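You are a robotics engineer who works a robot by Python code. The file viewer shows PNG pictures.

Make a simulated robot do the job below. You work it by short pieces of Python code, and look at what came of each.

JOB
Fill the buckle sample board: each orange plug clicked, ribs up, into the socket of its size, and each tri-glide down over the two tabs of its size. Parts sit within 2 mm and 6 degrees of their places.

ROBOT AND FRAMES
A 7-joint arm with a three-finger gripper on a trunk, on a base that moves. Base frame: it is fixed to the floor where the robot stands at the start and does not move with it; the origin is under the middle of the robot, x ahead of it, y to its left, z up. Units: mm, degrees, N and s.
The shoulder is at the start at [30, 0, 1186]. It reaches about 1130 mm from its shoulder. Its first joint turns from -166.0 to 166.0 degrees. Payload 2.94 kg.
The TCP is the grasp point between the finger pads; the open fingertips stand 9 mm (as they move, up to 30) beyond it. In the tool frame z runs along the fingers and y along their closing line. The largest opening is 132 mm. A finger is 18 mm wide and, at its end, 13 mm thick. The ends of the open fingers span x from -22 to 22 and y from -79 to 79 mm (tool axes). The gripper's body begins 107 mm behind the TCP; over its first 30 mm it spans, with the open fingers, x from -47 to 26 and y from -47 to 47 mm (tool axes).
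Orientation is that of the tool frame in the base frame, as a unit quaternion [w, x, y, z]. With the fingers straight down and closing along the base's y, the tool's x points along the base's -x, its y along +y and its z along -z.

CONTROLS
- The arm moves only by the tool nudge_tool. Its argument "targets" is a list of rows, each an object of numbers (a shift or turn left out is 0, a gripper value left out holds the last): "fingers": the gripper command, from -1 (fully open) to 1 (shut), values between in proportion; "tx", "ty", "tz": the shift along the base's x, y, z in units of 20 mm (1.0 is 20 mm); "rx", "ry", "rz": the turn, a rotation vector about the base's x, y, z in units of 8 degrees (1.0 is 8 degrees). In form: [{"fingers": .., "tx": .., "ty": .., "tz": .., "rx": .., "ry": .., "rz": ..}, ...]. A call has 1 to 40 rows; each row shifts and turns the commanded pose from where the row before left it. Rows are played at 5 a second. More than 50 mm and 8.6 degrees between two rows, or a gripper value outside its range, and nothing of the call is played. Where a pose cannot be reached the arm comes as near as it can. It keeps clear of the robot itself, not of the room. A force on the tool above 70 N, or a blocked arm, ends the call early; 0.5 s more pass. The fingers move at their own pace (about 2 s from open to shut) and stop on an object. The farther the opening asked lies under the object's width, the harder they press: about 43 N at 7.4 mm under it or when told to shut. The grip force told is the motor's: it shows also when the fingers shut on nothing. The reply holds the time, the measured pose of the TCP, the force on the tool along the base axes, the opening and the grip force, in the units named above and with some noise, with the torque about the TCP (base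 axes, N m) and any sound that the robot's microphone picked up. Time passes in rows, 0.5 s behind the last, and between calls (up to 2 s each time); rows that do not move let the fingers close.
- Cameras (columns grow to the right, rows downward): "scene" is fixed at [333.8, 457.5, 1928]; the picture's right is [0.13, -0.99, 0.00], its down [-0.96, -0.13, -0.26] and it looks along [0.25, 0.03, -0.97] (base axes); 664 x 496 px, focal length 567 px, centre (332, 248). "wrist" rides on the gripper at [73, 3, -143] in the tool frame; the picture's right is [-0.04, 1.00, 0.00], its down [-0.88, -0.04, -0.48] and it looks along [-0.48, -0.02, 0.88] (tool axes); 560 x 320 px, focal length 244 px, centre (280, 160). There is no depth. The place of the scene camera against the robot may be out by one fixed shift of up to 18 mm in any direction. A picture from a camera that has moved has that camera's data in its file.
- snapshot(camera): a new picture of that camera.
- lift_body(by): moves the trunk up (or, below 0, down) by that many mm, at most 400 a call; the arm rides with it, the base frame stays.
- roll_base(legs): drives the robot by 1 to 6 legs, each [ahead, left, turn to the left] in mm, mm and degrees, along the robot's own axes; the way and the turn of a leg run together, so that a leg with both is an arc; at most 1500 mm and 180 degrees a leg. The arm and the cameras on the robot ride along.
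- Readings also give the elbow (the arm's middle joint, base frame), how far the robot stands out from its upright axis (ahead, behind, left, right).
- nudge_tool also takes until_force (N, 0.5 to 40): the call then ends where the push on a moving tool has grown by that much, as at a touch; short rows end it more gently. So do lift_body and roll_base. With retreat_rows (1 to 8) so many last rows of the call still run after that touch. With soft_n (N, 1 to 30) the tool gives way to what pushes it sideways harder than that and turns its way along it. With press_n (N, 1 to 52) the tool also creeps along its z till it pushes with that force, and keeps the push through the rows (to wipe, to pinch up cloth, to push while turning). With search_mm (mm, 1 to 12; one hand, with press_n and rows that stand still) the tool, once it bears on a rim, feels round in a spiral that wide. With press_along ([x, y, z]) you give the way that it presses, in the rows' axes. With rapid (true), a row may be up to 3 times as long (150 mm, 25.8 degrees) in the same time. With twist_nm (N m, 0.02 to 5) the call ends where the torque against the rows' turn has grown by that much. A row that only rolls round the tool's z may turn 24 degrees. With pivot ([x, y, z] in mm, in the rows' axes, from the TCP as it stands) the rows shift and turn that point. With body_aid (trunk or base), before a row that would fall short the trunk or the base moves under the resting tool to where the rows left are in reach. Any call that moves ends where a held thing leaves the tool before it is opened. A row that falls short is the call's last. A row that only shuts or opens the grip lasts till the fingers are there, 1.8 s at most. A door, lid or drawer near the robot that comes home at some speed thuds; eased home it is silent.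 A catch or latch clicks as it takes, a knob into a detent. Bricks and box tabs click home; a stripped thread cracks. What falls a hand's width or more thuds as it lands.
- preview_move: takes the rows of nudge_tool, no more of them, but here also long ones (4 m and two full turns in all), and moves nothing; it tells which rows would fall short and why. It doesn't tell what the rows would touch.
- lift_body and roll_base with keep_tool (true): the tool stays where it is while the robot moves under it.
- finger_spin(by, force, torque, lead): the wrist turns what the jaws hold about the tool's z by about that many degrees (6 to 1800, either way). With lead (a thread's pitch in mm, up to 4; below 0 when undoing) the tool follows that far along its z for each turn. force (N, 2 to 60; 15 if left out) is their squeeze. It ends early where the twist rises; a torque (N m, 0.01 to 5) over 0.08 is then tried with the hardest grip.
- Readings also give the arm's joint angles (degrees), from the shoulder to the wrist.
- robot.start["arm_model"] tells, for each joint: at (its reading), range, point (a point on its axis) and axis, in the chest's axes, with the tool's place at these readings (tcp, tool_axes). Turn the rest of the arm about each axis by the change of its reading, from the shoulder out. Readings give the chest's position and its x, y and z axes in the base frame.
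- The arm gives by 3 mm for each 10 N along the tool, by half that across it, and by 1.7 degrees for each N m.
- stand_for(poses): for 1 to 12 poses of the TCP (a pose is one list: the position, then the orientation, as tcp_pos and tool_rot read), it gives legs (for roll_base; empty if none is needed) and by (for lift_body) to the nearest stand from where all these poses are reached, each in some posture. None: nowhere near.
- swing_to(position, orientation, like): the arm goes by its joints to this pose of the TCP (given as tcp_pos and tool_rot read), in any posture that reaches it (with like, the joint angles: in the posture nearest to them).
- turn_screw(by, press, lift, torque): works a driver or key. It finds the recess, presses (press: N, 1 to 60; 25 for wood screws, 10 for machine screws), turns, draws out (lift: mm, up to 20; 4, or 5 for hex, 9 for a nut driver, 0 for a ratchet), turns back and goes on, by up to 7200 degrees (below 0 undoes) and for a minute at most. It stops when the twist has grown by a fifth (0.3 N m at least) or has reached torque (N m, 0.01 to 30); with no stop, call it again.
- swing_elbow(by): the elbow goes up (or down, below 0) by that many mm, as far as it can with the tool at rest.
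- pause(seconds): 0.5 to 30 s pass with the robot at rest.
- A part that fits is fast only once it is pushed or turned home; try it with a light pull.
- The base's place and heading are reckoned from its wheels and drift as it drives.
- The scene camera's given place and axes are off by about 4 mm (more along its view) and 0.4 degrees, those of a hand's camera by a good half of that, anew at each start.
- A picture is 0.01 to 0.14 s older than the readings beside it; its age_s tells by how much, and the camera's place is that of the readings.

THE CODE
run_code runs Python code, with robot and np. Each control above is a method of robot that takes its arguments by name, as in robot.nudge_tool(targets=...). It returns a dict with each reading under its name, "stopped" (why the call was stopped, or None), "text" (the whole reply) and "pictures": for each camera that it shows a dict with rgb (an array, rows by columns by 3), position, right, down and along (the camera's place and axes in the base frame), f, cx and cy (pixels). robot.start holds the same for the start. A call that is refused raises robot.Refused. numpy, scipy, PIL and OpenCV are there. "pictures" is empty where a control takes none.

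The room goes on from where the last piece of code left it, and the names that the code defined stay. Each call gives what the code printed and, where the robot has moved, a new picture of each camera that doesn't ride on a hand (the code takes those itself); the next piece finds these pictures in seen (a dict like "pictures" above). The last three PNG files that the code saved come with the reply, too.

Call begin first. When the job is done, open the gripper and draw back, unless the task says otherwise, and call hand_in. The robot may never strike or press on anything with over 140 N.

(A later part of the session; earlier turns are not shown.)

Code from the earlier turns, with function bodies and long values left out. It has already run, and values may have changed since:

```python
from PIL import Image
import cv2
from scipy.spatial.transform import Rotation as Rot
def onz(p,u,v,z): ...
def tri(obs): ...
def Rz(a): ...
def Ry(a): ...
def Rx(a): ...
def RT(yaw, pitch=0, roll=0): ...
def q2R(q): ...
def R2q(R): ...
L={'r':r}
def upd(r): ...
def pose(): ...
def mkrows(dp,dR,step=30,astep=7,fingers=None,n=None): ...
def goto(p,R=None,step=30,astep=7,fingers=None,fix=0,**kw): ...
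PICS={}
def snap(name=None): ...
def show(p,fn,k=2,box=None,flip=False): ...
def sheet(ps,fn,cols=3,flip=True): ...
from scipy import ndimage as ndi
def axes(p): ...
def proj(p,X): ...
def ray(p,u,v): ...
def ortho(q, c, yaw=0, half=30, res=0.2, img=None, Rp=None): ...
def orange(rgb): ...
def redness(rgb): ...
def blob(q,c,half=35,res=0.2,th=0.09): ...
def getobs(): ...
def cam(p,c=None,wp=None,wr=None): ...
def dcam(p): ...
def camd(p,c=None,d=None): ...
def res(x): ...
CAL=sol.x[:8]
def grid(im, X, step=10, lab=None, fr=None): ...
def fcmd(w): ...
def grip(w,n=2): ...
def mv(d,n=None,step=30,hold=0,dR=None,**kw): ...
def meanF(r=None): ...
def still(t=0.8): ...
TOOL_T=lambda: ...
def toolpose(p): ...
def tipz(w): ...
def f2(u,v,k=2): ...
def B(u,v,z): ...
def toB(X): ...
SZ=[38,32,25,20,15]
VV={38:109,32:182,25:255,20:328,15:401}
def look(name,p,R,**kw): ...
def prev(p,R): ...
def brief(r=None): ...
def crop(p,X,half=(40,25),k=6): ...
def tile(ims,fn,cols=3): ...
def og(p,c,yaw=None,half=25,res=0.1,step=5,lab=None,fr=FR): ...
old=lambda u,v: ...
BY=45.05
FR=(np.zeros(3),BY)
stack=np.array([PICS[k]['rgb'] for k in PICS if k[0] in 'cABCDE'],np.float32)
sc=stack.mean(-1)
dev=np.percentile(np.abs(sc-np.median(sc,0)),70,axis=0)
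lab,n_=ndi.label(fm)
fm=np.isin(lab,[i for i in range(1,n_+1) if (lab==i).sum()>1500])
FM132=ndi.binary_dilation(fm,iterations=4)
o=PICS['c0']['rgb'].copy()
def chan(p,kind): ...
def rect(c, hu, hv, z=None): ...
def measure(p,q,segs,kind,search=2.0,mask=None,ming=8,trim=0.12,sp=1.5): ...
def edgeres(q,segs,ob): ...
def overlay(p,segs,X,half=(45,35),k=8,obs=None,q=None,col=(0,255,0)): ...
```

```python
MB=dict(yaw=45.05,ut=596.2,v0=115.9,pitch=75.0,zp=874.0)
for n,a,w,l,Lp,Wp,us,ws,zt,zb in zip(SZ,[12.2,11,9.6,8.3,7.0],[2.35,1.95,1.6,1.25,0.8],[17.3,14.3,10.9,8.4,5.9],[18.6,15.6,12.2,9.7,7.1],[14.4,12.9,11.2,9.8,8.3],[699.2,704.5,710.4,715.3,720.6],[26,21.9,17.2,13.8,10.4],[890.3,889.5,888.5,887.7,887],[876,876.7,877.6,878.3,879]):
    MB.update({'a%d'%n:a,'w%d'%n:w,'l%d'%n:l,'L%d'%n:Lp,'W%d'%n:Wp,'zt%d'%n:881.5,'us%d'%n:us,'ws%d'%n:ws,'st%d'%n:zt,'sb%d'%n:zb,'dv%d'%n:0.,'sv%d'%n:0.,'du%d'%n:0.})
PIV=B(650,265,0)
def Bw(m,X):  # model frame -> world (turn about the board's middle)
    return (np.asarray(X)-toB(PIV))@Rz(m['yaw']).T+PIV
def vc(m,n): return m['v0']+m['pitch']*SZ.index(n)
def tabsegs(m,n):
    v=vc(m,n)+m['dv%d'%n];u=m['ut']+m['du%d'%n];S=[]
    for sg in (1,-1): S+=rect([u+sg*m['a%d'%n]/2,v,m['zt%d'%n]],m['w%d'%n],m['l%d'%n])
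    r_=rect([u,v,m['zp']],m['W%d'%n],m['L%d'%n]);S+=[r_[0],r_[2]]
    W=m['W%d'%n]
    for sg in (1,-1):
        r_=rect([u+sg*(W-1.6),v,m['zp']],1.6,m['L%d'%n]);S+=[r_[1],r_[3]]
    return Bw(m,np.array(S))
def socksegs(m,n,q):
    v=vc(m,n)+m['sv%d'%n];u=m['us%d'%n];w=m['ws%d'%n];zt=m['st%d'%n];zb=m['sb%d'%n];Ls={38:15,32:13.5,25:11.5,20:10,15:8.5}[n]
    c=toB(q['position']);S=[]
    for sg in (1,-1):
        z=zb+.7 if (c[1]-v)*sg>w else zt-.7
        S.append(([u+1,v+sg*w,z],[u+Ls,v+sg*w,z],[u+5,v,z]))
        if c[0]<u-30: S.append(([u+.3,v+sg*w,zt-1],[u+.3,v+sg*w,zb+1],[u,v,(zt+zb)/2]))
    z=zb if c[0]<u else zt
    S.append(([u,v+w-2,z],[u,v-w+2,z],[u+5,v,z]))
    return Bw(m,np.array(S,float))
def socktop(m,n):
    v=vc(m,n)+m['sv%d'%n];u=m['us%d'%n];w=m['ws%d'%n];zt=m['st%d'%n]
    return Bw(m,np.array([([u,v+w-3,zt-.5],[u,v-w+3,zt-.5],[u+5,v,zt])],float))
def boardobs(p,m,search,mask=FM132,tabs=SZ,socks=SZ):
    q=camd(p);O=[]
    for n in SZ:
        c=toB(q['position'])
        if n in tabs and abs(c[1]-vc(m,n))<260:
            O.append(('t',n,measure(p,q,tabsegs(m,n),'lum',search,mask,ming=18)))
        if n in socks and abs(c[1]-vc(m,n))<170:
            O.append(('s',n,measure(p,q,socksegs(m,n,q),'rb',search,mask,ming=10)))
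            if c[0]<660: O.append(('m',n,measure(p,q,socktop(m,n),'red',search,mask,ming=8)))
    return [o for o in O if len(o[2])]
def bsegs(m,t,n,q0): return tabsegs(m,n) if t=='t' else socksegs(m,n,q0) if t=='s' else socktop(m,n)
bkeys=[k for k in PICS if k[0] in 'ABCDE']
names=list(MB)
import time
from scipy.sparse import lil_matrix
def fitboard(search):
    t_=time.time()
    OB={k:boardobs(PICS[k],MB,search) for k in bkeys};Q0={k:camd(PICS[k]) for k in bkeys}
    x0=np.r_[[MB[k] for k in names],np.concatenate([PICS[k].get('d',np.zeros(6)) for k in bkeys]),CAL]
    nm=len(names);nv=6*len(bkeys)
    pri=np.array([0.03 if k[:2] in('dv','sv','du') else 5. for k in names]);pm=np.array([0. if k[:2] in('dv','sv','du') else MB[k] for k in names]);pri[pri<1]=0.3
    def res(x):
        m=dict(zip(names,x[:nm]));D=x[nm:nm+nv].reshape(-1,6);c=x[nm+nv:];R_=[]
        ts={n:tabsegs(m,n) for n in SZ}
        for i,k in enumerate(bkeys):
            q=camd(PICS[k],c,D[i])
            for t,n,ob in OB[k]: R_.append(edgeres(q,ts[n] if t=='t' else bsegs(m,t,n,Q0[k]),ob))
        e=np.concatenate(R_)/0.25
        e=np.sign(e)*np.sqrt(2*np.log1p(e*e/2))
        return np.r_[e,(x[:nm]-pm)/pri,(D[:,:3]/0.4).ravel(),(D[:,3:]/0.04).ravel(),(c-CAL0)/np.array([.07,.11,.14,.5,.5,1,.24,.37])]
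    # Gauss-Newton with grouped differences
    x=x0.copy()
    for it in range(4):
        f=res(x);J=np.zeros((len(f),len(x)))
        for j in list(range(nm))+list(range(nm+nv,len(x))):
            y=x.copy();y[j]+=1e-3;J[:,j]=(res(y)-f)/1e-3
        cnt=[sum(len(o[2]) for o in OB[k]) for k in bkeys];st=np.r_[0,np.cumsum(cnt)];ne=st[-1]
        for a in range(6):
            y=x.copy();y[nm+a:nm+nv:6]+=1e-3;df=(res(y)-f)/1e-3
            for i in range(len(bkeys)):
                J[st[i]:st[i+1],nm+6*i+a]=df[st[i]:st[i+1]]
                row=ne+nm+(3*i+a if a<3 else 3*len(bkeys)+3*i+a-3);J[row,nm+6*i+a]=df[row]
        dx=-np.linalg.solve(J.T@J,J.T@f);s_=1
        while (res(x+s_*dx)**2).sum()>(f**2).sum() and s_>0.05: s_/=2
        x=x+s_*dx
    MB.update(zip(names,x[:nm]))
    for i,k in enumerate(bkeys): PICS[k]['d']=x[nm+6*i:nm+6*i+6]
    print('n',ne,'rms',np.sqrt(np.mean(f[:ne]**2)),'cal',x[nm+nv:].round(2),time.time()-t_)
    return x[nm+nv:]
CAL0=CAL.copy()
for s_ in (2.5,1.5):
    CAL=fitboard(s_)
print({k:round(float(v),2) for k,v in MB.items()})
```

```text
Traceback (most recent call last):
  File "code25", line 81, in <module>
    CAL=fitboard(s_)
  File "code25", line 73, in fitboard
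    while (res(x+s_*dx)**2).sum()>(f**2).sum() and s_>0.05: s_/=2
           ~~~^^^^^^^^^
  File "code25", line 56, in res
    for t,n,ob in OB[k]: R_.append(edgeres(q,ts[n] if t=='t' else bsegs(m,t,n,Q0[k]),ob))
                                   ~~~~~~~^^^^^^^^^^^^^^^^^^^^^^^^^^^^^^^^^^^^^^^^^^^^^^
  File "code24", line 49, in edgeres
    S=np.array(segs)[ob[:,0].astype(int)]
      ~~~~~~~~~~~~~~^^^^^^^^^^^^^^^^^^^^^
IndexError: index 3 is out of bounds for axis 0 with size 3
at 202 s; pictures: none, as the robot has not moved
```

```python
def socksegs(m,n,q):
    v=vc(m,n)+m['sv%d'%n];u=m['us%d'%n];w=m['ws%d'%n];zt=m['st%d'%n];zb=m['sb%d'%n];Ls={38:15,32:13.5,25:11.5,20:10,15:8.5}[n]
    c=toB(q['position']);S=[];v_=vc(MB,n);u_=MB['us%d'%n];w_=MB['ws%d'%n]
    for sg in (1,-1):
        z=zb+.7 if (c[1]-v_)*sg>w_ else zt-.7
        S.append(([u+1,v+sg*w,z],[u+Ls,v+sg*w,z],[u+5,v,z]))
        if c[0]<u_-30: S.append(([u+.3,v+sg*w,zt-1],[u+.3,v+sg*w,zb+1],[u,v,(zt+zb)/2]))
    z=zb if c[0]<u_ else zt
    S.append(([u,v+w-2,z],[u,v-w+2,z],[u+5,v,z]))
    return Bw(m,np.array(S,float))
for s_ in (2.5,1.5,1.2):
    CAL=fitboard(s_)
print({k:round(float(v),2) for k,v in MB.items()})
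for k in bkeys: print(k,PICS[k]['d'].round(2))
tile([overlay(PICS[k],tabsegs(MB,n),B(596,vc(MB,n),878),(45,35),6) for k,n in [('A38',38),('A15',15),('D25',25),('E25',25),('E15',15),('A25',32)]]+[overlay(PICS[k],list(socksegs(MB,n,camd(PICS[k])))+list(socktop(MB,n)),B(MB['us%d'%n]+5,vc(MB,n),883),(45,35),6) for k,n in [('C32',32),('C15',15),('B25',25),('A25',25),('D20',20),('A38',38)]],'a.png')
```

```text
n 5419 rms 1.019879446262372 cal [ 0.16 -0.    0.19 -2.68 -1.99  1.02 -0.19  0.08] 27.459450721740723
n 5590 rms 0.6115502081058498 cal [ 0.15 -0.01  0.19 -2.68 -2.02  1.02 -0.1   0.11] 21.8797824382782
n 5593 rms 0.57239606858219 cal [ 0.12 -0.02  0.18 -2.76 -2.13  0.97 -0.08  0.11] 23.586045265197754
{'yaw': 44.9, 'ut': 596.66, 'v0': 115.33, 'pitch': 75.07, 'zp': 872.7, 'a38': 12.37, 'w38': 2.28, 'l38': 17.58, 'L38': 18.9, 'W38': 14.65, 'zt38': 881.24, 'us38': 699.47, 'ws38': 25.06, 'st38': 890.78, 'sb38': 877.12, 'dv38': 0.09, 'sv38': 0.06, 'du38': -0.01, 'a32': 11.05, 'w32': 1.93, 'l32': 14.51, 'L32': 15.84, 'W32': 13.14, 'zt32': 881.39, 'us32': 703.99, 'ws32': 21.13, 'st32': 890.2, 'sb32': 877.86, 'dv32': 0.11, 'sv32': 0.02, 'du32': -0.07, 'a25': 9.55, 'w25': 1.47, 'l25': 11.03, 'L25': 12.33, 'W25': 11.34, 'zt25': 881.36, 'us25': 709.86, 'ws25': 16.55, 'st25': 889.49, 'sb25': 878.67, 'dv25': 0.04, 'sv25': -0.06, 'du25': 0.0, 'a20': 8.36, 'w20': 1.14, 'l20': 8.48, 'L20': 9.83, 'W20': 9.85, 'zt20': 881.47, 'us20': 714.49, 'ws20': 13.28, 'st20': 888.76, 'sb20': 879.31, 'dv20': 0.02, 'sv20': -0.12, 'du20': 0.01, 'a15': 7.01, 'w15': 0.71, 'l15': 6.02, 'L15': 7.26, 'W15': 8.29, 'zt15': 881.5, 'us15': 719.71, 'ws15': 10.04, 'st15': 887.99, 'sb15': 879.89, 'dv15': -0.04, 'sv15': -0.14, 'du15': 0.08}
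A38 [-0.37  0.12 -0.1  -0.03  0.02  0.03]
A32 [ 0.19 -0.46 -0.18  0.01  0.06  0.1 ]
A25 [ 0.28 -0.1  -0.01 -0.01  0.03 -0.05]
A20 [ 0.1  -0.5  -0.69 -0.01  0.04 -0.01]
A15 [-0.07 -0.14  0.66  0.03  0.03 -0.04]
B15 [-0.7   0.37  0.18  0.01  0.02  0.01]
B20 [-0.36 -0.39 -0.25 -0.01  0.01  0.03]
B25 [-0.14  0.29 -0.81 -0.01 -0.    0.04]
B32 [-0.8  -0.47 -0.33 -0.01  0.03  0.08]
B38 [ 0.2   0.23 -0.49 -0.01 -0.02  0.  ]
C38 [-0.17 -0.13  0.83  0.01  0.    0.  ]
C32 [ 0.46  0.08 -0.17 -0.   -0.01 -0.05]
C25 [ 0.13  0.5   0.6  -0.04 -0.05  0.02]
C20 [-0.39  0.11  0.17  0.    0.01 -0.03]
C15 [ 0.04  0.93  0.72  0.02 -0.    0.03]
D15 [ 0.18  0.58  0.64  0.08 -0.03  0.01]
D20 [ 0.25 -0.74 -0.52  0.06 -0.01 -0.1 ]
D25 [ 0.08 -0.2   0.36 -0.02  0.01 -0.04]
D32 [-0.57  0.38 -0.12 -0.02  0.    0.  ]
D38 [ 0.38 -0.57  0.39 -0.03 -0.03 -0.04]
E38 [ 2.1   1.82 -0.08  0.04 -0.03 -0.01]
E25 [-0.8  -1.37 -0.37 -0.03  0.09 -0.  ]
E15 [ 0.4   0.76  0.22  0.01  0.   -0.02]
at 202 s; pictures: a.png
```

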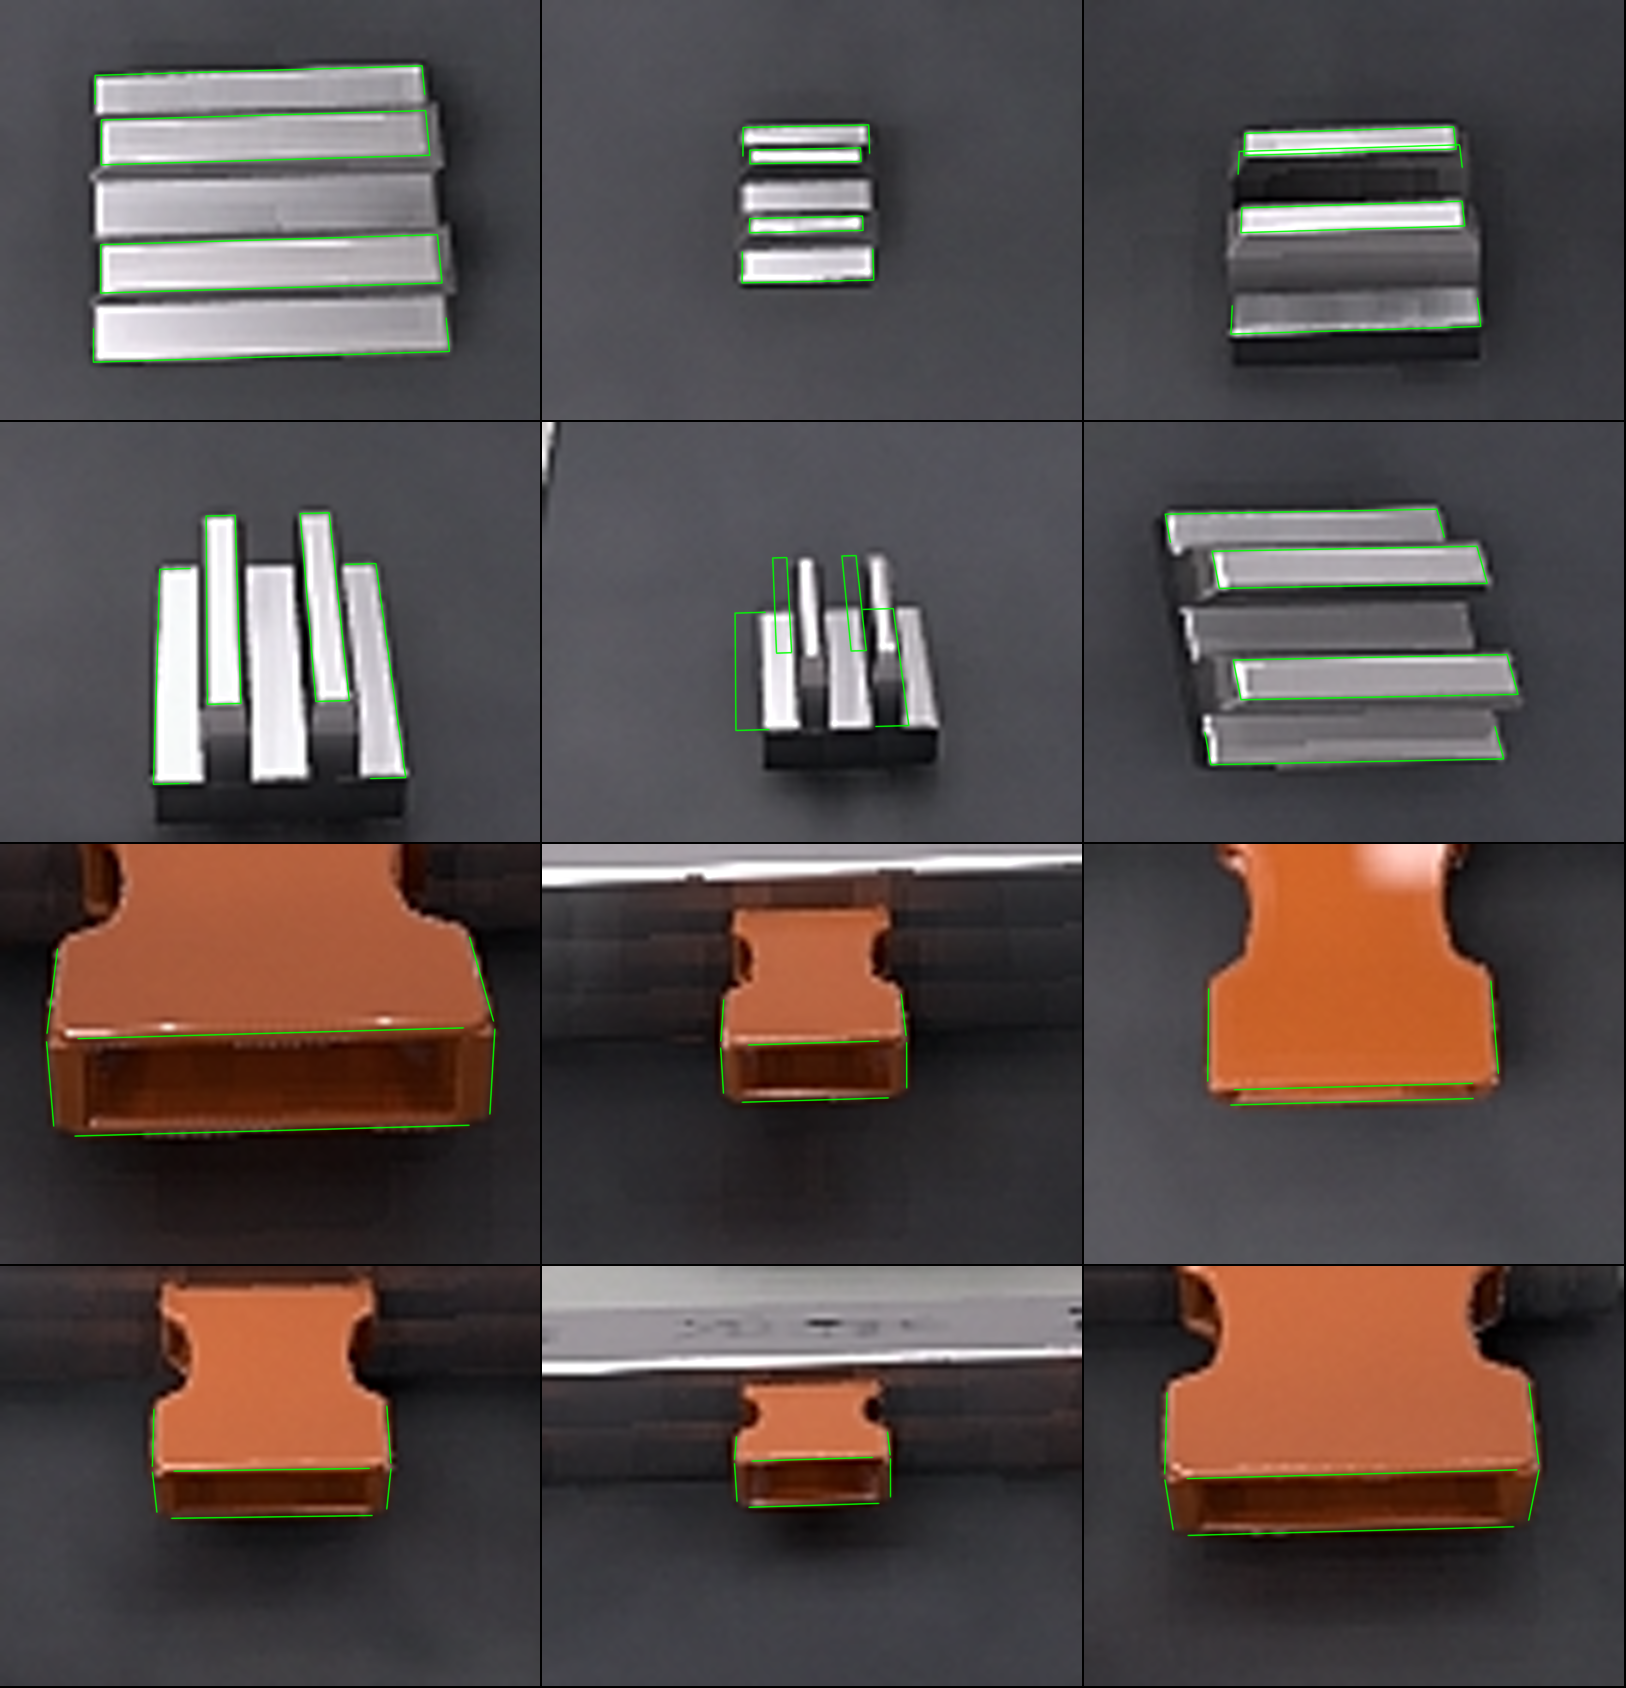

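```python
PICS['E15']['d']=np.r_[-0.9,-1.0,0,0,0,0.];PICS['E38']['d']=np.r_[-0.9,-1.0,0,0,0,0.]
for s_ in (2.0,1.2):
    CAL=fitboard(s_)
print({k:round(float(v),2) for k,v in MB.items()})
for k in bkeys: print(k,PICS[k]['d'].round(2))
tile([overlay(PICS[k],tabsegs(MB,n),B(596,vc(MB,n),878),(45,35),6) for k,n in [('E38',38),('E25',25),('E15',15)]],'a.png')
```

```text
n 5898 rms 0.6349396453246228 cal [ 0.07  0.02  0.19 -1.71 -1.81  1.75 -0.12  0.09] 32.53291440010071
n 5851 rms 0.5697373906335175 cal [ 0.06  0.02  0.18 -1.71 -1.86  1.64 -0.05  0.13] 26.600343227386475
{'yaw': 44.92, 'ut': 597.54, 'v0': 116.52, 'pitch': 75.03, 'zp': 872.54, 'a38': 12.32, 'w38': 2.25, 'l38': 17.49, 'L38': 18.86, 'W38': 14.61, 'zt38': 881.1, 'us38': 700.35, 'ws38': 25.05, 'st38': 890.66, 'sb38': 876.96, 'dv38': 0.14, 'sv38': 0.06, 'du38': -0.01, 'a32': 11.06, 'w32': 1.93, 'l32': 14.51, 'L32': 15.83, 'W32': 13.14, 'zt32': 881.2, 'us32': 704.82, 'ws32': 21.12, 'st32': 890.1, 'sb32': 877.78, 'dv32': 0.09, 'sv32': 0.02, 'du32': -0.06, 'a25': 9.55, 'w25': 1.48, 'l25': 11.03, 'L25': 12.32, 'W25': 11.34, 'zt25': 881.19, 'us25': 710.7, 'ws25': 16.55, 'st25': 889.41, 'sb25': 878.6, 'dv25': 0.02, 'sv25': -0.07, 'du25': -0.0, 'a20': 8.36, 'w20': 1.14, 'l20': 8.48, 'L20': 9.82, 'W20': 9.85, 'zt20': 881.31, 'us20': 715.31, 'ws20': 13.28, 'st20': 888.71, 'sb20': 879.28, 'dv20': 0.01, 'sv20': -0.12, 'du20': 0.0, 'a15': 7.03, 'w15': 0.7, 'l15': 6.02, 'L15': 7.26, 'W15': 8.28, 'zt15': 881.31, 'us15': 720.53, 'ws15': 10.06, 'st15': 887.94, 'sb15': 879.88, 'dv15': -0.02, 'sv15': -0.13, 'du15': 0.07}
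A38 [-0.28  0.25  0.04 -0.02  0.01  0.04]
A32 [ 0.29 -0.39 -0.    0.02  0.05  0.1 ]
A25 [ 0.4  -0.06  0.21 -0.01  0.02 -0.05]
A20 [ 0.23 -0.46 -0.41 -0.02  0.04 -0.01]
A15 [ 0.05 -0.15  0.95  0.02  0.02 -0.04]
B15 [-0.63  0.33  0.55  0.    0.01  0.01]
B20 [-0.31 -0.39  0.08 -0.02  0.    0.02]
B25 [-0.09  0.34 -0.51 -0.01 -0.01  0.05]
B32 [-0.75 -0.38 -0.05 -0.01  0.02  0.09]
B38 [ 0.26  0.35 -0.26 -0.01 -0.03  0.01]
C38 [-0.17 -0.03  0.58  0.01  0.    0.  ]
C32 [ 0.48  0.15 -0.43 -0.   -0.   -0.05]
C25 [ 0.15  0.49  0.36 -0.04 -0.04  0.01]
C20 [-0.36  0.06 -0.04  0.    0.02 -0.04]
C15 [0.04 0.83 0.56 0.02 0.   0.02]
D15 [ 0.21  0.47  0.52  0.08 -0.03  0.01]
D20 [ 0.32 -0.81 -0.68  0.06 -0.01 -0.1 ]
D25 [ 0.17 -0.21  0.16 -0.02  0.01 -0.04]
D32 [-0.45  0.44 -0.37 -0.01  0.    0.01]
D38 [ 0.45 -0.42  0.15 -0.03 -0.03 -0.04]
E38 [ 0.27  0.12 -0.21 -0.    0.06  0.04]
E25 [ 0.34  0.15 -0.57 -0.01  0.04 -0.02]
E15 [-0.18  0.51  0.09 -0.01  0.02 -0.01]
at 202 s; pictures: a.png
```

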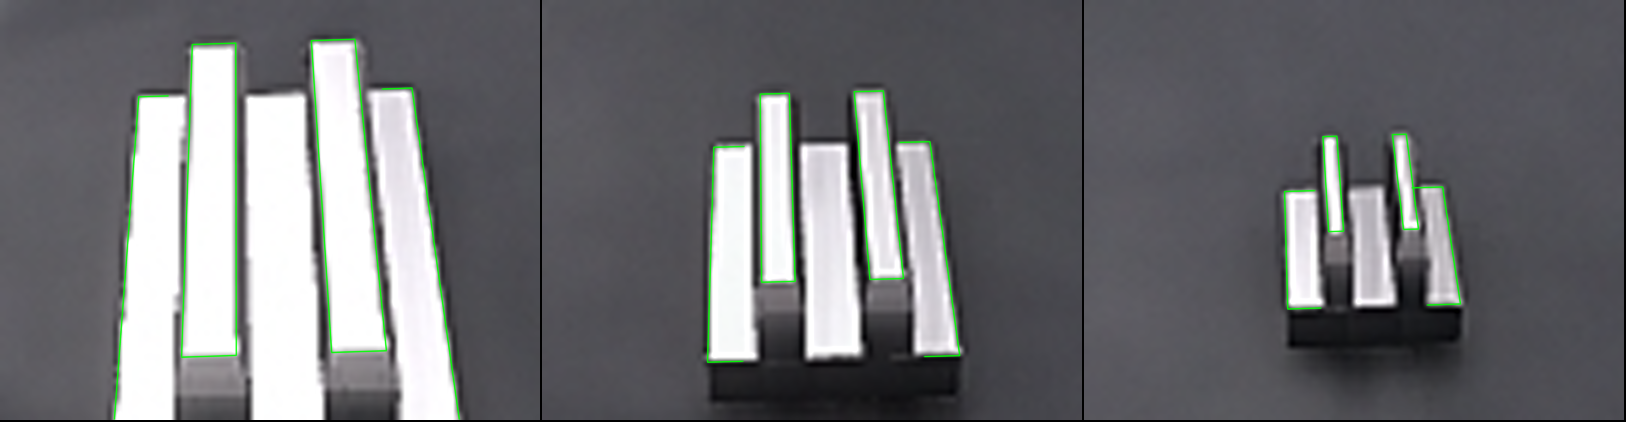

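```python
goto(B(650,200,1000),RT(45))
look('T0',[690,390,1000],RT(25));brief()
look('T1',[790,430,1000],RT(25));brief()
im,X=ortho(camd(PICS['T0']),[730,400,860],0,(220,180),0.4)
Image.fromarray(grid(im,X,20)).save('a.png')
print(L['r']['text'])
```

```text
t 209.3 p [690.6, 390.3, 999.1] B [ 764.1 -213.   999.1] ypr [25.  -0.2  0. ] F [-0.6, 0.6, -0.2] T [-0.01, -0.03, 0.01] w 131.8 g 0.1 ['mean force: [-0.23, 0.06, -0.53]']
t 211.2 p [790.2, 429.9, 1000.7] B [ 862.5 -255.5 1000.7] ypr [25.  -0.1  0.1] F [-0.6, 0.7, 0.4] T [0.0, 0.02, -0.03] w 131.8 g 0.0 ['mean force: [-0.28, -0.4, 0.35]']
clock: 211.2
tcp_pos: [790.2, 429.9, 1000.7]
tool_rot: [-0.001, -0.216, 0.976, -0.001]
wrist_force: [-0.6, 0.7, 0.4]
mean force: [-0.28, -0.4, 0.35]
torque: [0.0, 0.02, -0.03]
width: 131.8
grip_force: 0.0
joint angles: [18.6, 32.9, 28.6, 59.1, 0.0, 59.2, 6.5]
elbow: [465.1, 230.8, 1446.1]
trunk travel left (down, up): [-253.0, 287.0]
robot x, y, heading: [154.8, 31.0, 50.1]
stands out: [774.0, 275.0, 308.0, 311.0]
chest position: [162.0, 34.6, 1189.3]
chest axes: [[0.6422, 0.7665, -0.006], [-0.7665, 0.6422, 0.0008], [0.0045, 0.0041, 1.0]]
stops so far: 1
at 211 s; pictures: scene, a.png
```

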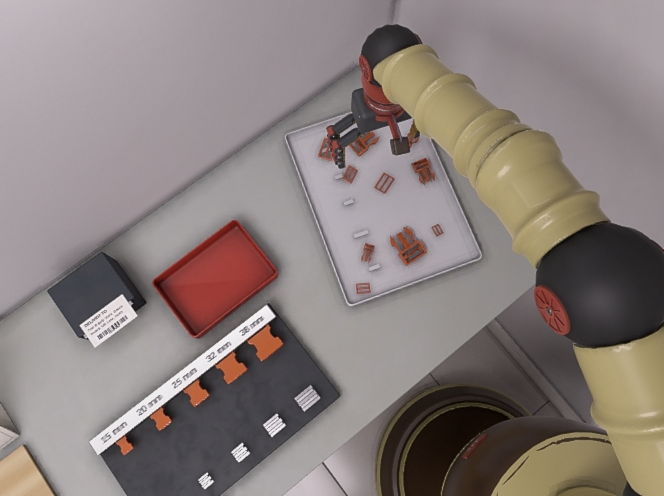

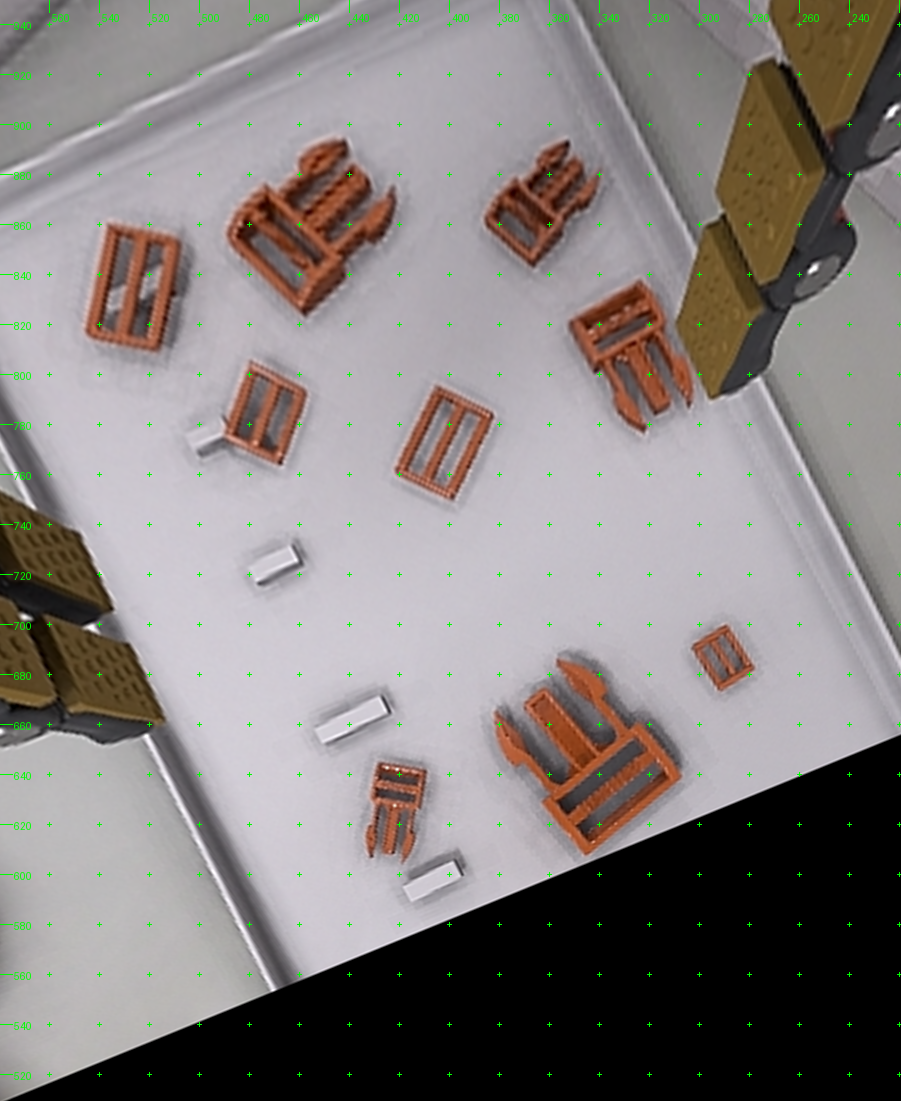

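```python
a=[]
for k in ('T0','T1'):
    im,X=ortho(camd(PICS[k]),[880,380,853],0,(260,260),0.6)
    a.append(grid(im,X,50))
tile(a,'a.png',2)
show(PICS['T1'],'b.png',2,flip=True)
```

```text
at 211 s; pictures: a.png, b.png
```

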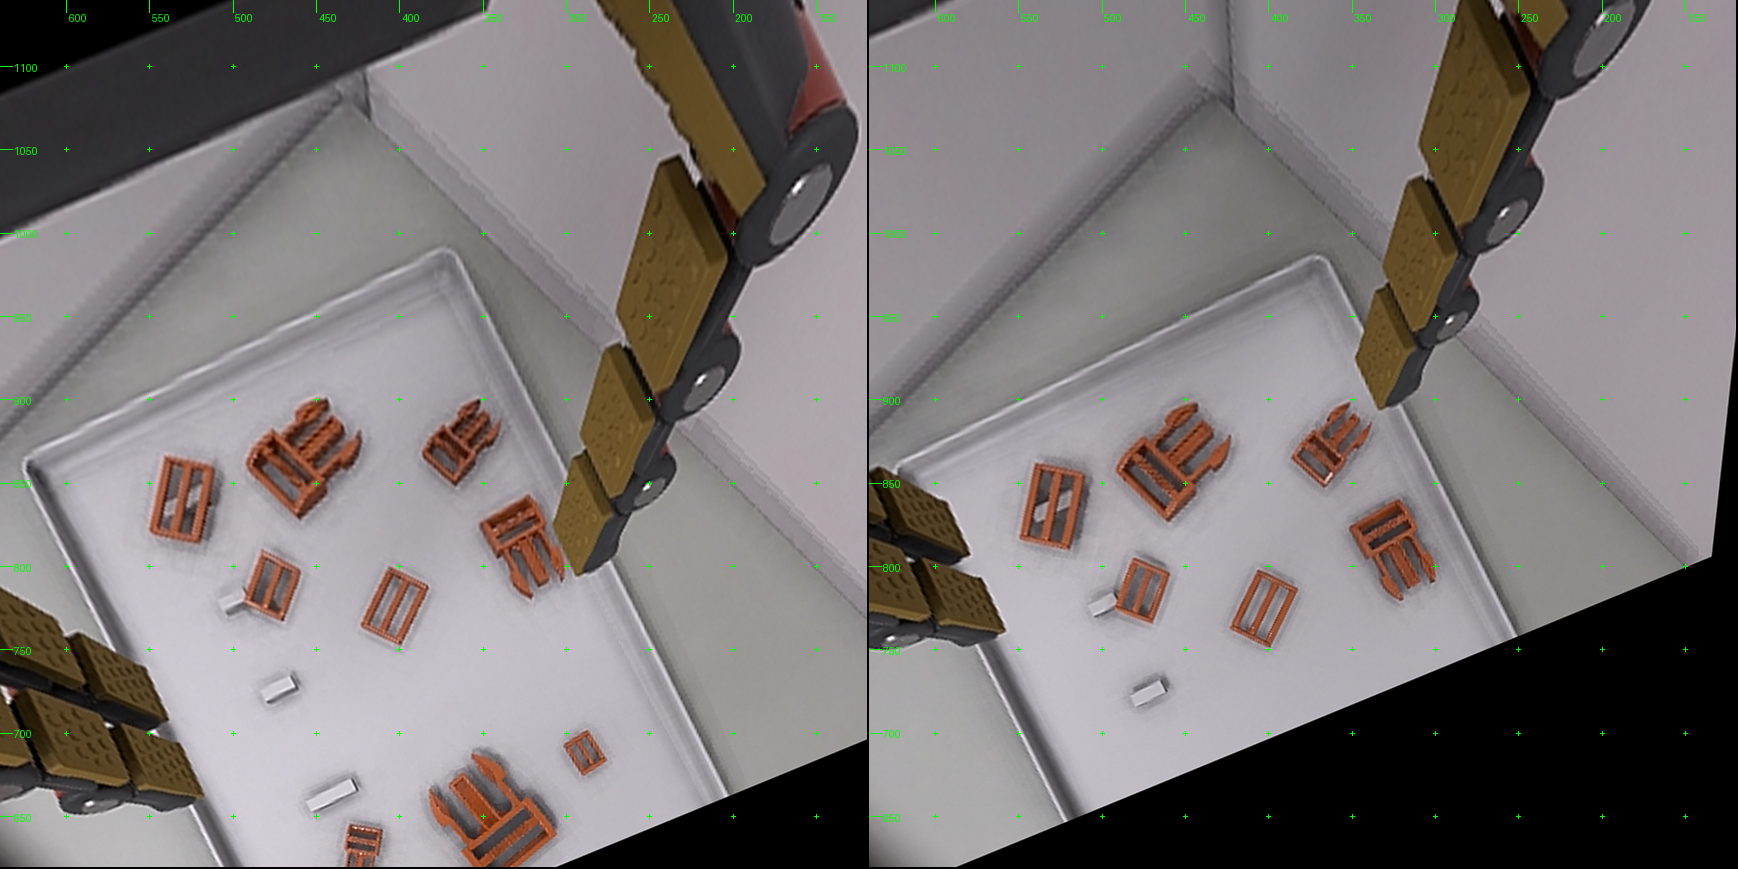

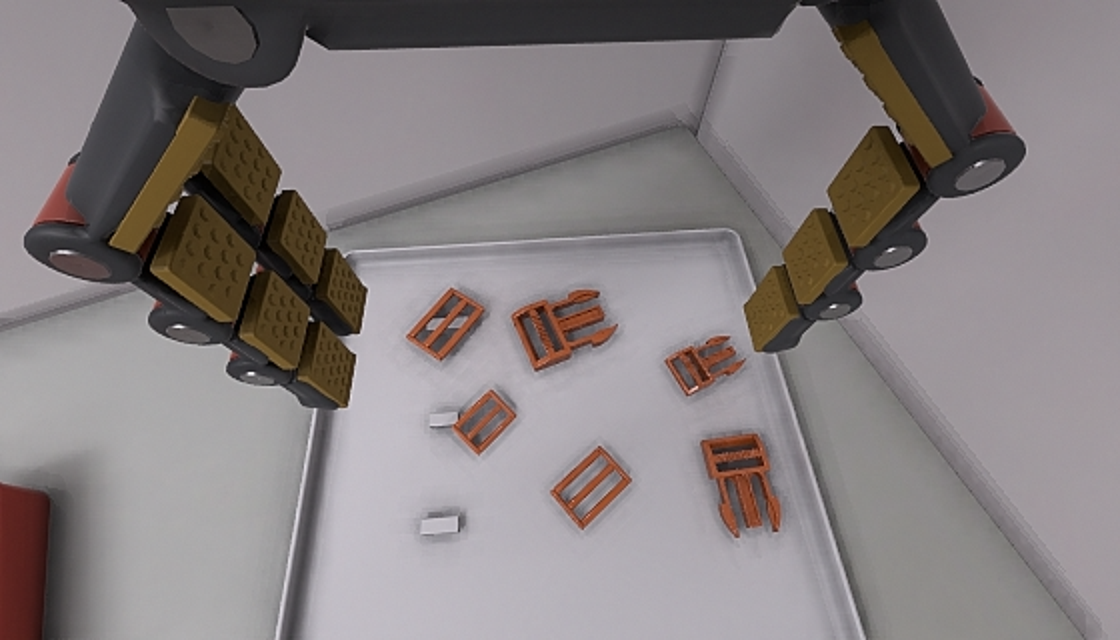

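```python
def wallgap(p,R,w=None):
    w=L['r']['width'] if w is None else w
    pts=[(a*22,b*(w/2+13),25,0) for a in(1,-1) for b in(1,-1)]+[(a*25,b*(w/2+32),-45,0) for a in(1,-1) for b in(1,-1)]+[(a,b*52,-120,0) for a in(30,-50) for b in(1,-1)]+[(78,0,-150,28),(0,0,-200,55),(0,0,-268,65)]
    pts=np.array(pts,float);X=np.array(p)+pts[:,:3]@R.T
    return min((460-X@[.707,-.707,0]-pts[:,3]).min(),(1075-X@[.707,.707,0]-pts[:,3]).min())
_goto=goto
def goto(p,R=None,**kw):
    p0,Ra=pose();R=Ra if R is None else R
    rv=Rot.from_matrix(R@Ra.T).as_rotvec()
    g=min(wallgap(p0+(np.array(p)-p0)*t,Rot.from_rotvec(rv*t).as_matrix()@Ra) for t in np.linspace(0.1,1,10))
    if g<12: raise Exception('wall gap %.0f'%g)
    return _goto(p,R,**kw)
def dirv(a): return np.array([np.cos(np.radians(a)),np.sin(np.radians(a)),0])
PL={38:([646,347,861],35),15:([625,421,859],173),25:([808,328,860],-152),20:([868,362,860],-43),32:([858,455,861],-43)}
def view(name,c,yaw,pitch,fwd,z=900):
    p=np.array(c,float)+dirv(yaw)*fwd;p[2]=z
    look(name,p,RT(yaw,pitch))
goto([800,440,930],RT(-20,-20))
view('P32a',PL[32][0],-43,-30,35,903)
view('P20a',PL[20][0],-43,-30,30,903)
view('P25a',PL[25][0],-43,-35,35,903)
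goto([800,400,930],RT(10,-25))
view('P32b',PL[32][0],47,-35,35,903)
view('P32c',PL[32][0],20,0,15,897)
goto([700,380,930],RT(30,0))
view('P38c',PL[38][0],35,0,35,897)
view('P38a',PL[38][0],35,-35,40,903)
view('P15a',PL[15][0],-7,-35,50,903)
view('P15c',PL[15][0],-7,0,50,897)
view('P15b',PL[15][0],83,-35,50,903)
view('P38b',PL[38][0],125,-35,40,903);brief()
tile([crop(PICS[k],PL[int(k[1:3])][0],(60,50),5) for k in ['P38a','P38b','P38c','P32a','P32b','P32c']],'a.png')
tile([crop(PICS[k],PL[int(k[1:3])][0],(45,40),7) for k in ['P25a','P20a','P15a','P15b','P15c']],'b.png')
```

```text
t 240.2 p [660.2, 431.3, 898.5] B [ 771.7 -162.5  898.5] ypr [ 20.3   3.9 -17.2] F [0.0, 0.0, 0.5] T [0.02, -0.01, -0.03] w 131.8 g 0.0 ['mean force: [0.07, -0.35, 0.18]']
at 240 s; pictures: scene, a.png, b.png
```

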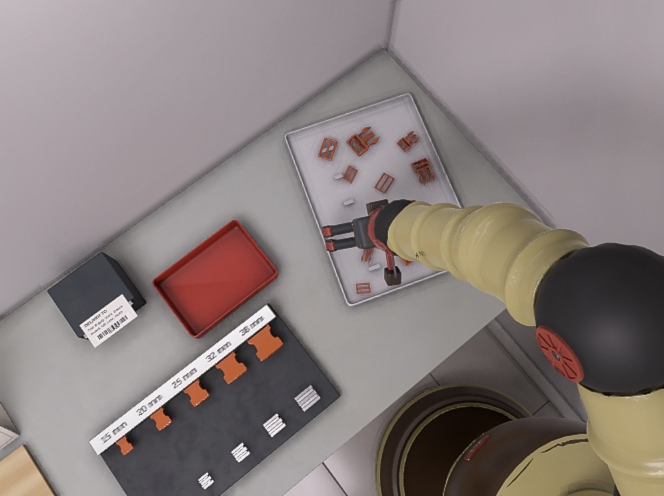

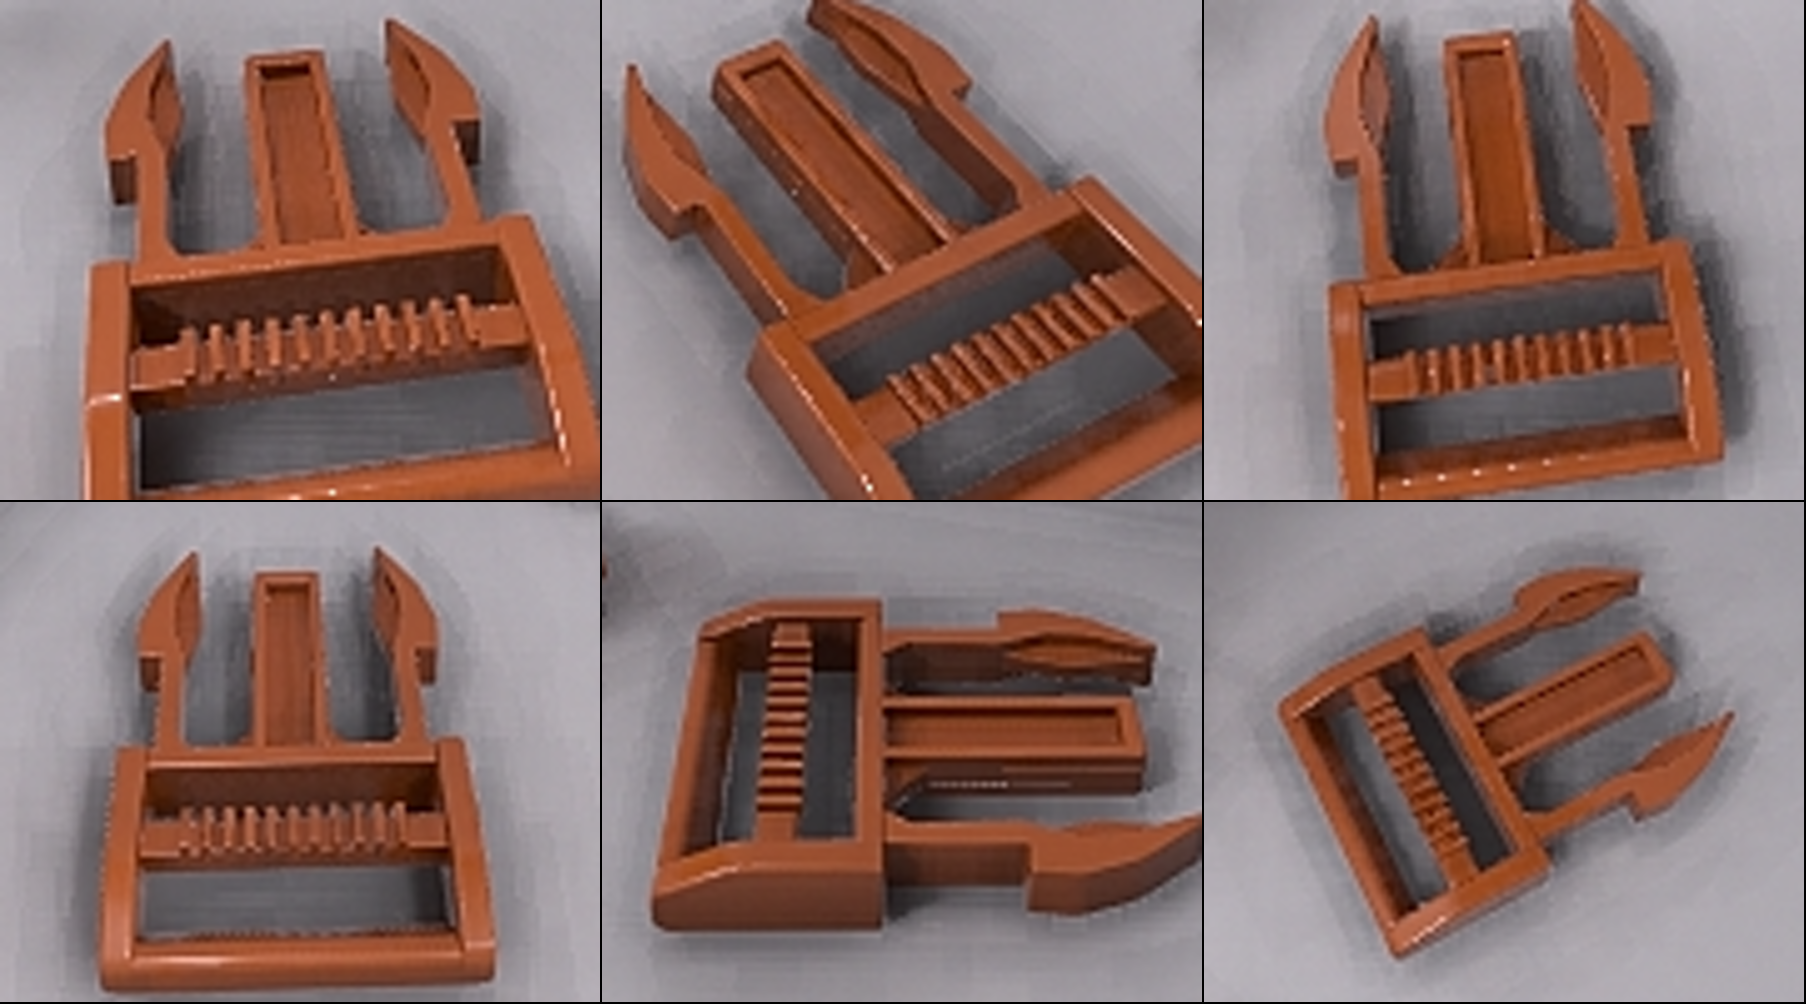

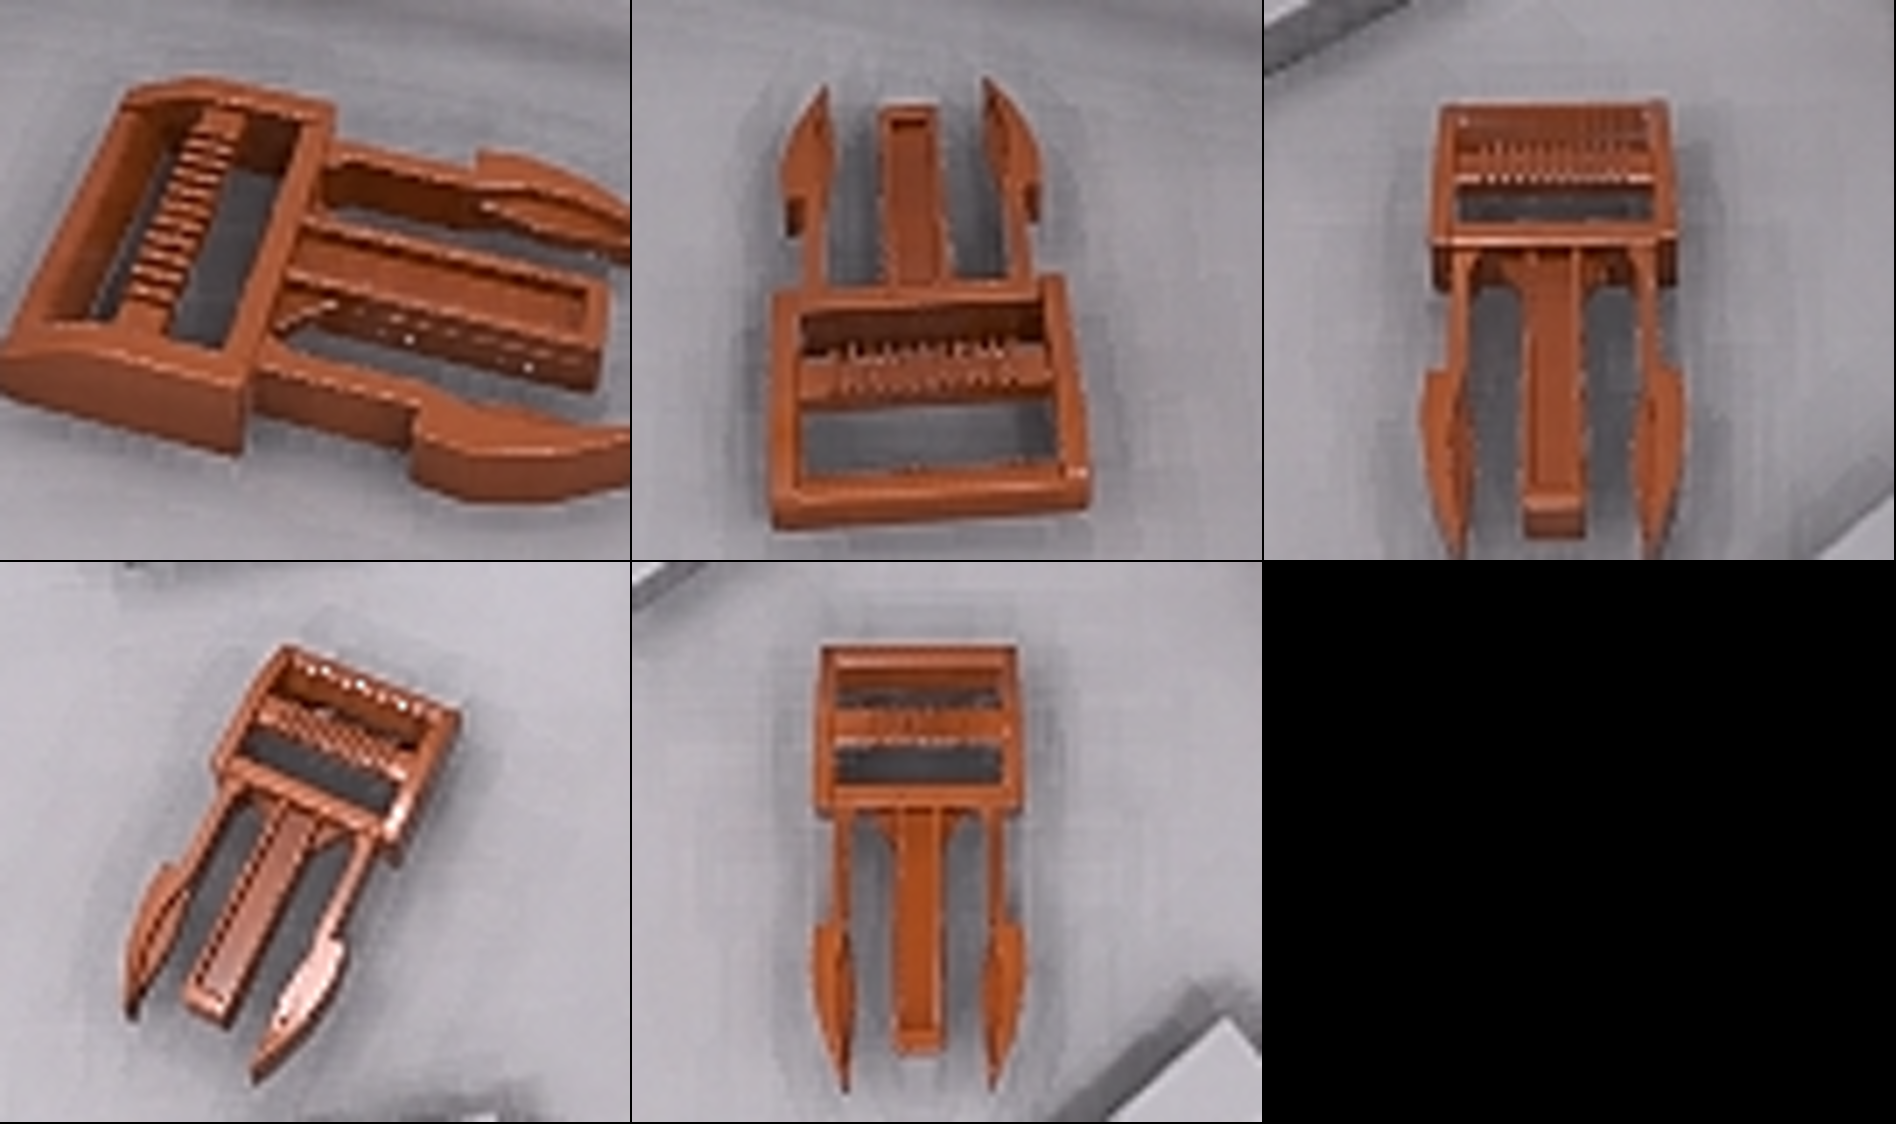

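```python
print(L['r']['text'])
def _goto(p,R=None,step=30,astep=7,fingers=None,fix=0,**kw):
    p0,Ra=pose()
    if R is None: R=Ra
    rows=mkrows(np.array(p,float)-p0,R@Ra.T,step,astep,fingers)
    for i in range(0,len(rows),40):
        r=upd(robot.nudge_tool(targets=rows[i:i+40],**kw))
        if r['stopped']: print(r['text']); raise Exception(r['stopped'])
    p0,Ra=pose()
    if np.linalg.norm(p0-p)>7 or Rot.from_matrix(R@Ra.T).magnitude()>0.04:
        print(r['text']); raise Exception('fell short')
    return r
goto([660,400,940],RT(25,0));brief()
def ogp(k,n,z,half=(38,28),res=0.125):
    c,yaw=PL[n];c=np.array([c[0],c[1],z],float)
    return og(PICS[k],c,yaw,half,res,5,'%s z%g'%(k,z),(c,yaw))
tile([ogp(k,32,z) for z in (861,867) for k in ('P32a','P32b','P32c','T1')],'a.png',4)
tile([ogp(k,15,z,(24,16),0.08) for z in (859,863) for k in ('P15a','P15b','P15c','T0')],'b.png',4)
```

```text
clock: 240.2
tcp_pos: [660.2, 431.3, 898.5]
tool_rot: [0.141, -0.169, 0.974, 0.059]
wrist_force: [0.0, 0.0, 0.5]
mean force: [0.07, -0.35, 0.18]
torque: [0.02, -0.01, -0.03]
width: 131.8
grip_force: 0.0
joint angles: [11.5, 35.5, 10.7, 109.6, 164.8, -6.8, -146.4]
elbow: [425.4, 252.9, 1517.0]
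trunk travel left (down, up): [-274.0, 266.0]
robot x, y, heading: [154.8, 31.0, 50.1]
stands out: [689.0, 275.0, 309.0, 270.0]
chest position: [160.0, 35.8, 1208.0]
chest axes: [[0.6422, 0.7665, -0.0052], [-0.7665, 0.6422, 0.0], [0.0033, 0.004, 1.0]]
stops so far: 1
clock: 240.7
tcp_pos: [660.2, 431.3, 898.5]
tool_rot: [0.141, -0.169, 0.974, 0.059]
wrist_force: [-0.4, -0.2, -1.3]
torque: [0.03, 0.05, 0.0]
width: 131.8
grip_force: 0.1
joint angles: [11.5, 35.5, 10.7, 109.6, 164.8, -6.8, -146.4]
elbow: [425.4, 252.9, 1517.0]
out of reach, approached as far as the arm can: row 1 (row 1: joint 5 at its end (1 is at the shoulder); short by 17.0 mm and 6.0 degrees)
joints allow a turn about the tool's z of: [310.0, -30.0]
trunk travel left (down, up): [-274.0, 266.0]
robot x, y, heading: [154.8, 31.0, 50.1]
stands out: [689.0, 275.0, 309.0, 270.0]
chest position: [160.0, 35.8, 1208.0]
chest axes: [[0.6422, 0.7665, -0.0052], [-0.7665, 0.6422, 0.0], [0.0033, 0.004, 1.0]]
stops so far: 1
Traceback (most recent call last):
  File "code31", line 14, in <module>
    goto([660,400,940],RT(25,0));brief()
    ~~~~^^^^^^^^^^^^^^^^^^^^^^^^
  File "code30", line 13, in goto
    return _goto(p,R,**kw)
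  File "code31", line 12, in _goto
    print(r['text']); raise Exception('fell short')
                      ^^^^^^^^^^^^^^^^^^^^^^^^^^^^^
Exception: fell short
at 241 s; pictures: scene
```

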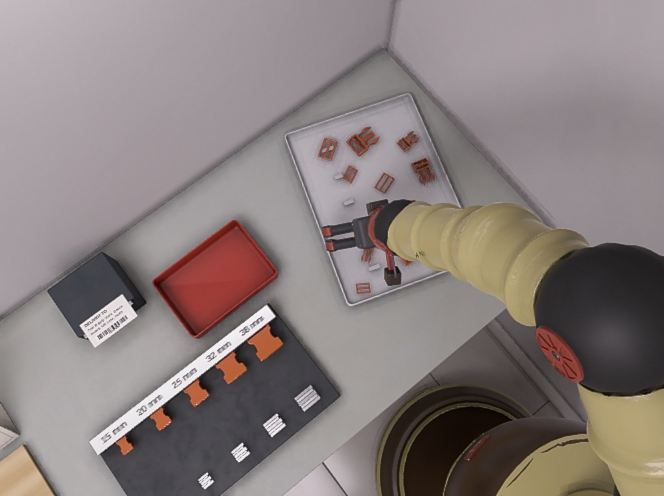

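```python
r=upd(robot.lift_body(by=130));brief()
r=upd(robot.swing_to(position=[620,420,1050],orientation=R2q(RT(25)),like=[12,20,25,90,0,45,10]));print(r['text'])
```

```text
t 242.8 p [659.5, 430.9, 1028.4] B [ 770.9 -162.3 1028.4] ypr [ 20.3   3.9 -17.2] F [-0.4, -1.1, -0.3] T [0.0, -0.02, -0.02] w 131.8 g 0.1 
clock: 247.8
tcp_pos: [620.2, 420.1, 1049.0]
tool_rot: [-0.001, -0.217, 0.976, 0.001]
wrist_force: [0.3, 0.2, 0.2]
torque: [0.0, -0.03, 0.01]
width: 131.8
grip_force: 0.1
joint angles: [10.8, 41.2, -6.6, 112.1, 0.5, 33.0, 13.8]
elbow: [413.6, 247.6, 1643.6]
trunk travel left (down, up): [-404.0, 136.0]
robot x, y, heading: [154.8, 31.0, 50.1]
stands out: [656.0, 275.0, 309.0, 270.0]
chest position: [159.6, 35.9, 1315.1]
chest axes: [[0.6422, 0.7665, -0.0054], [-0.7665, 0.6422, -0.0001], [0.0034, 0.0042, 1.0]]
stops so far: 1
at 248 s; pictures: scene
```

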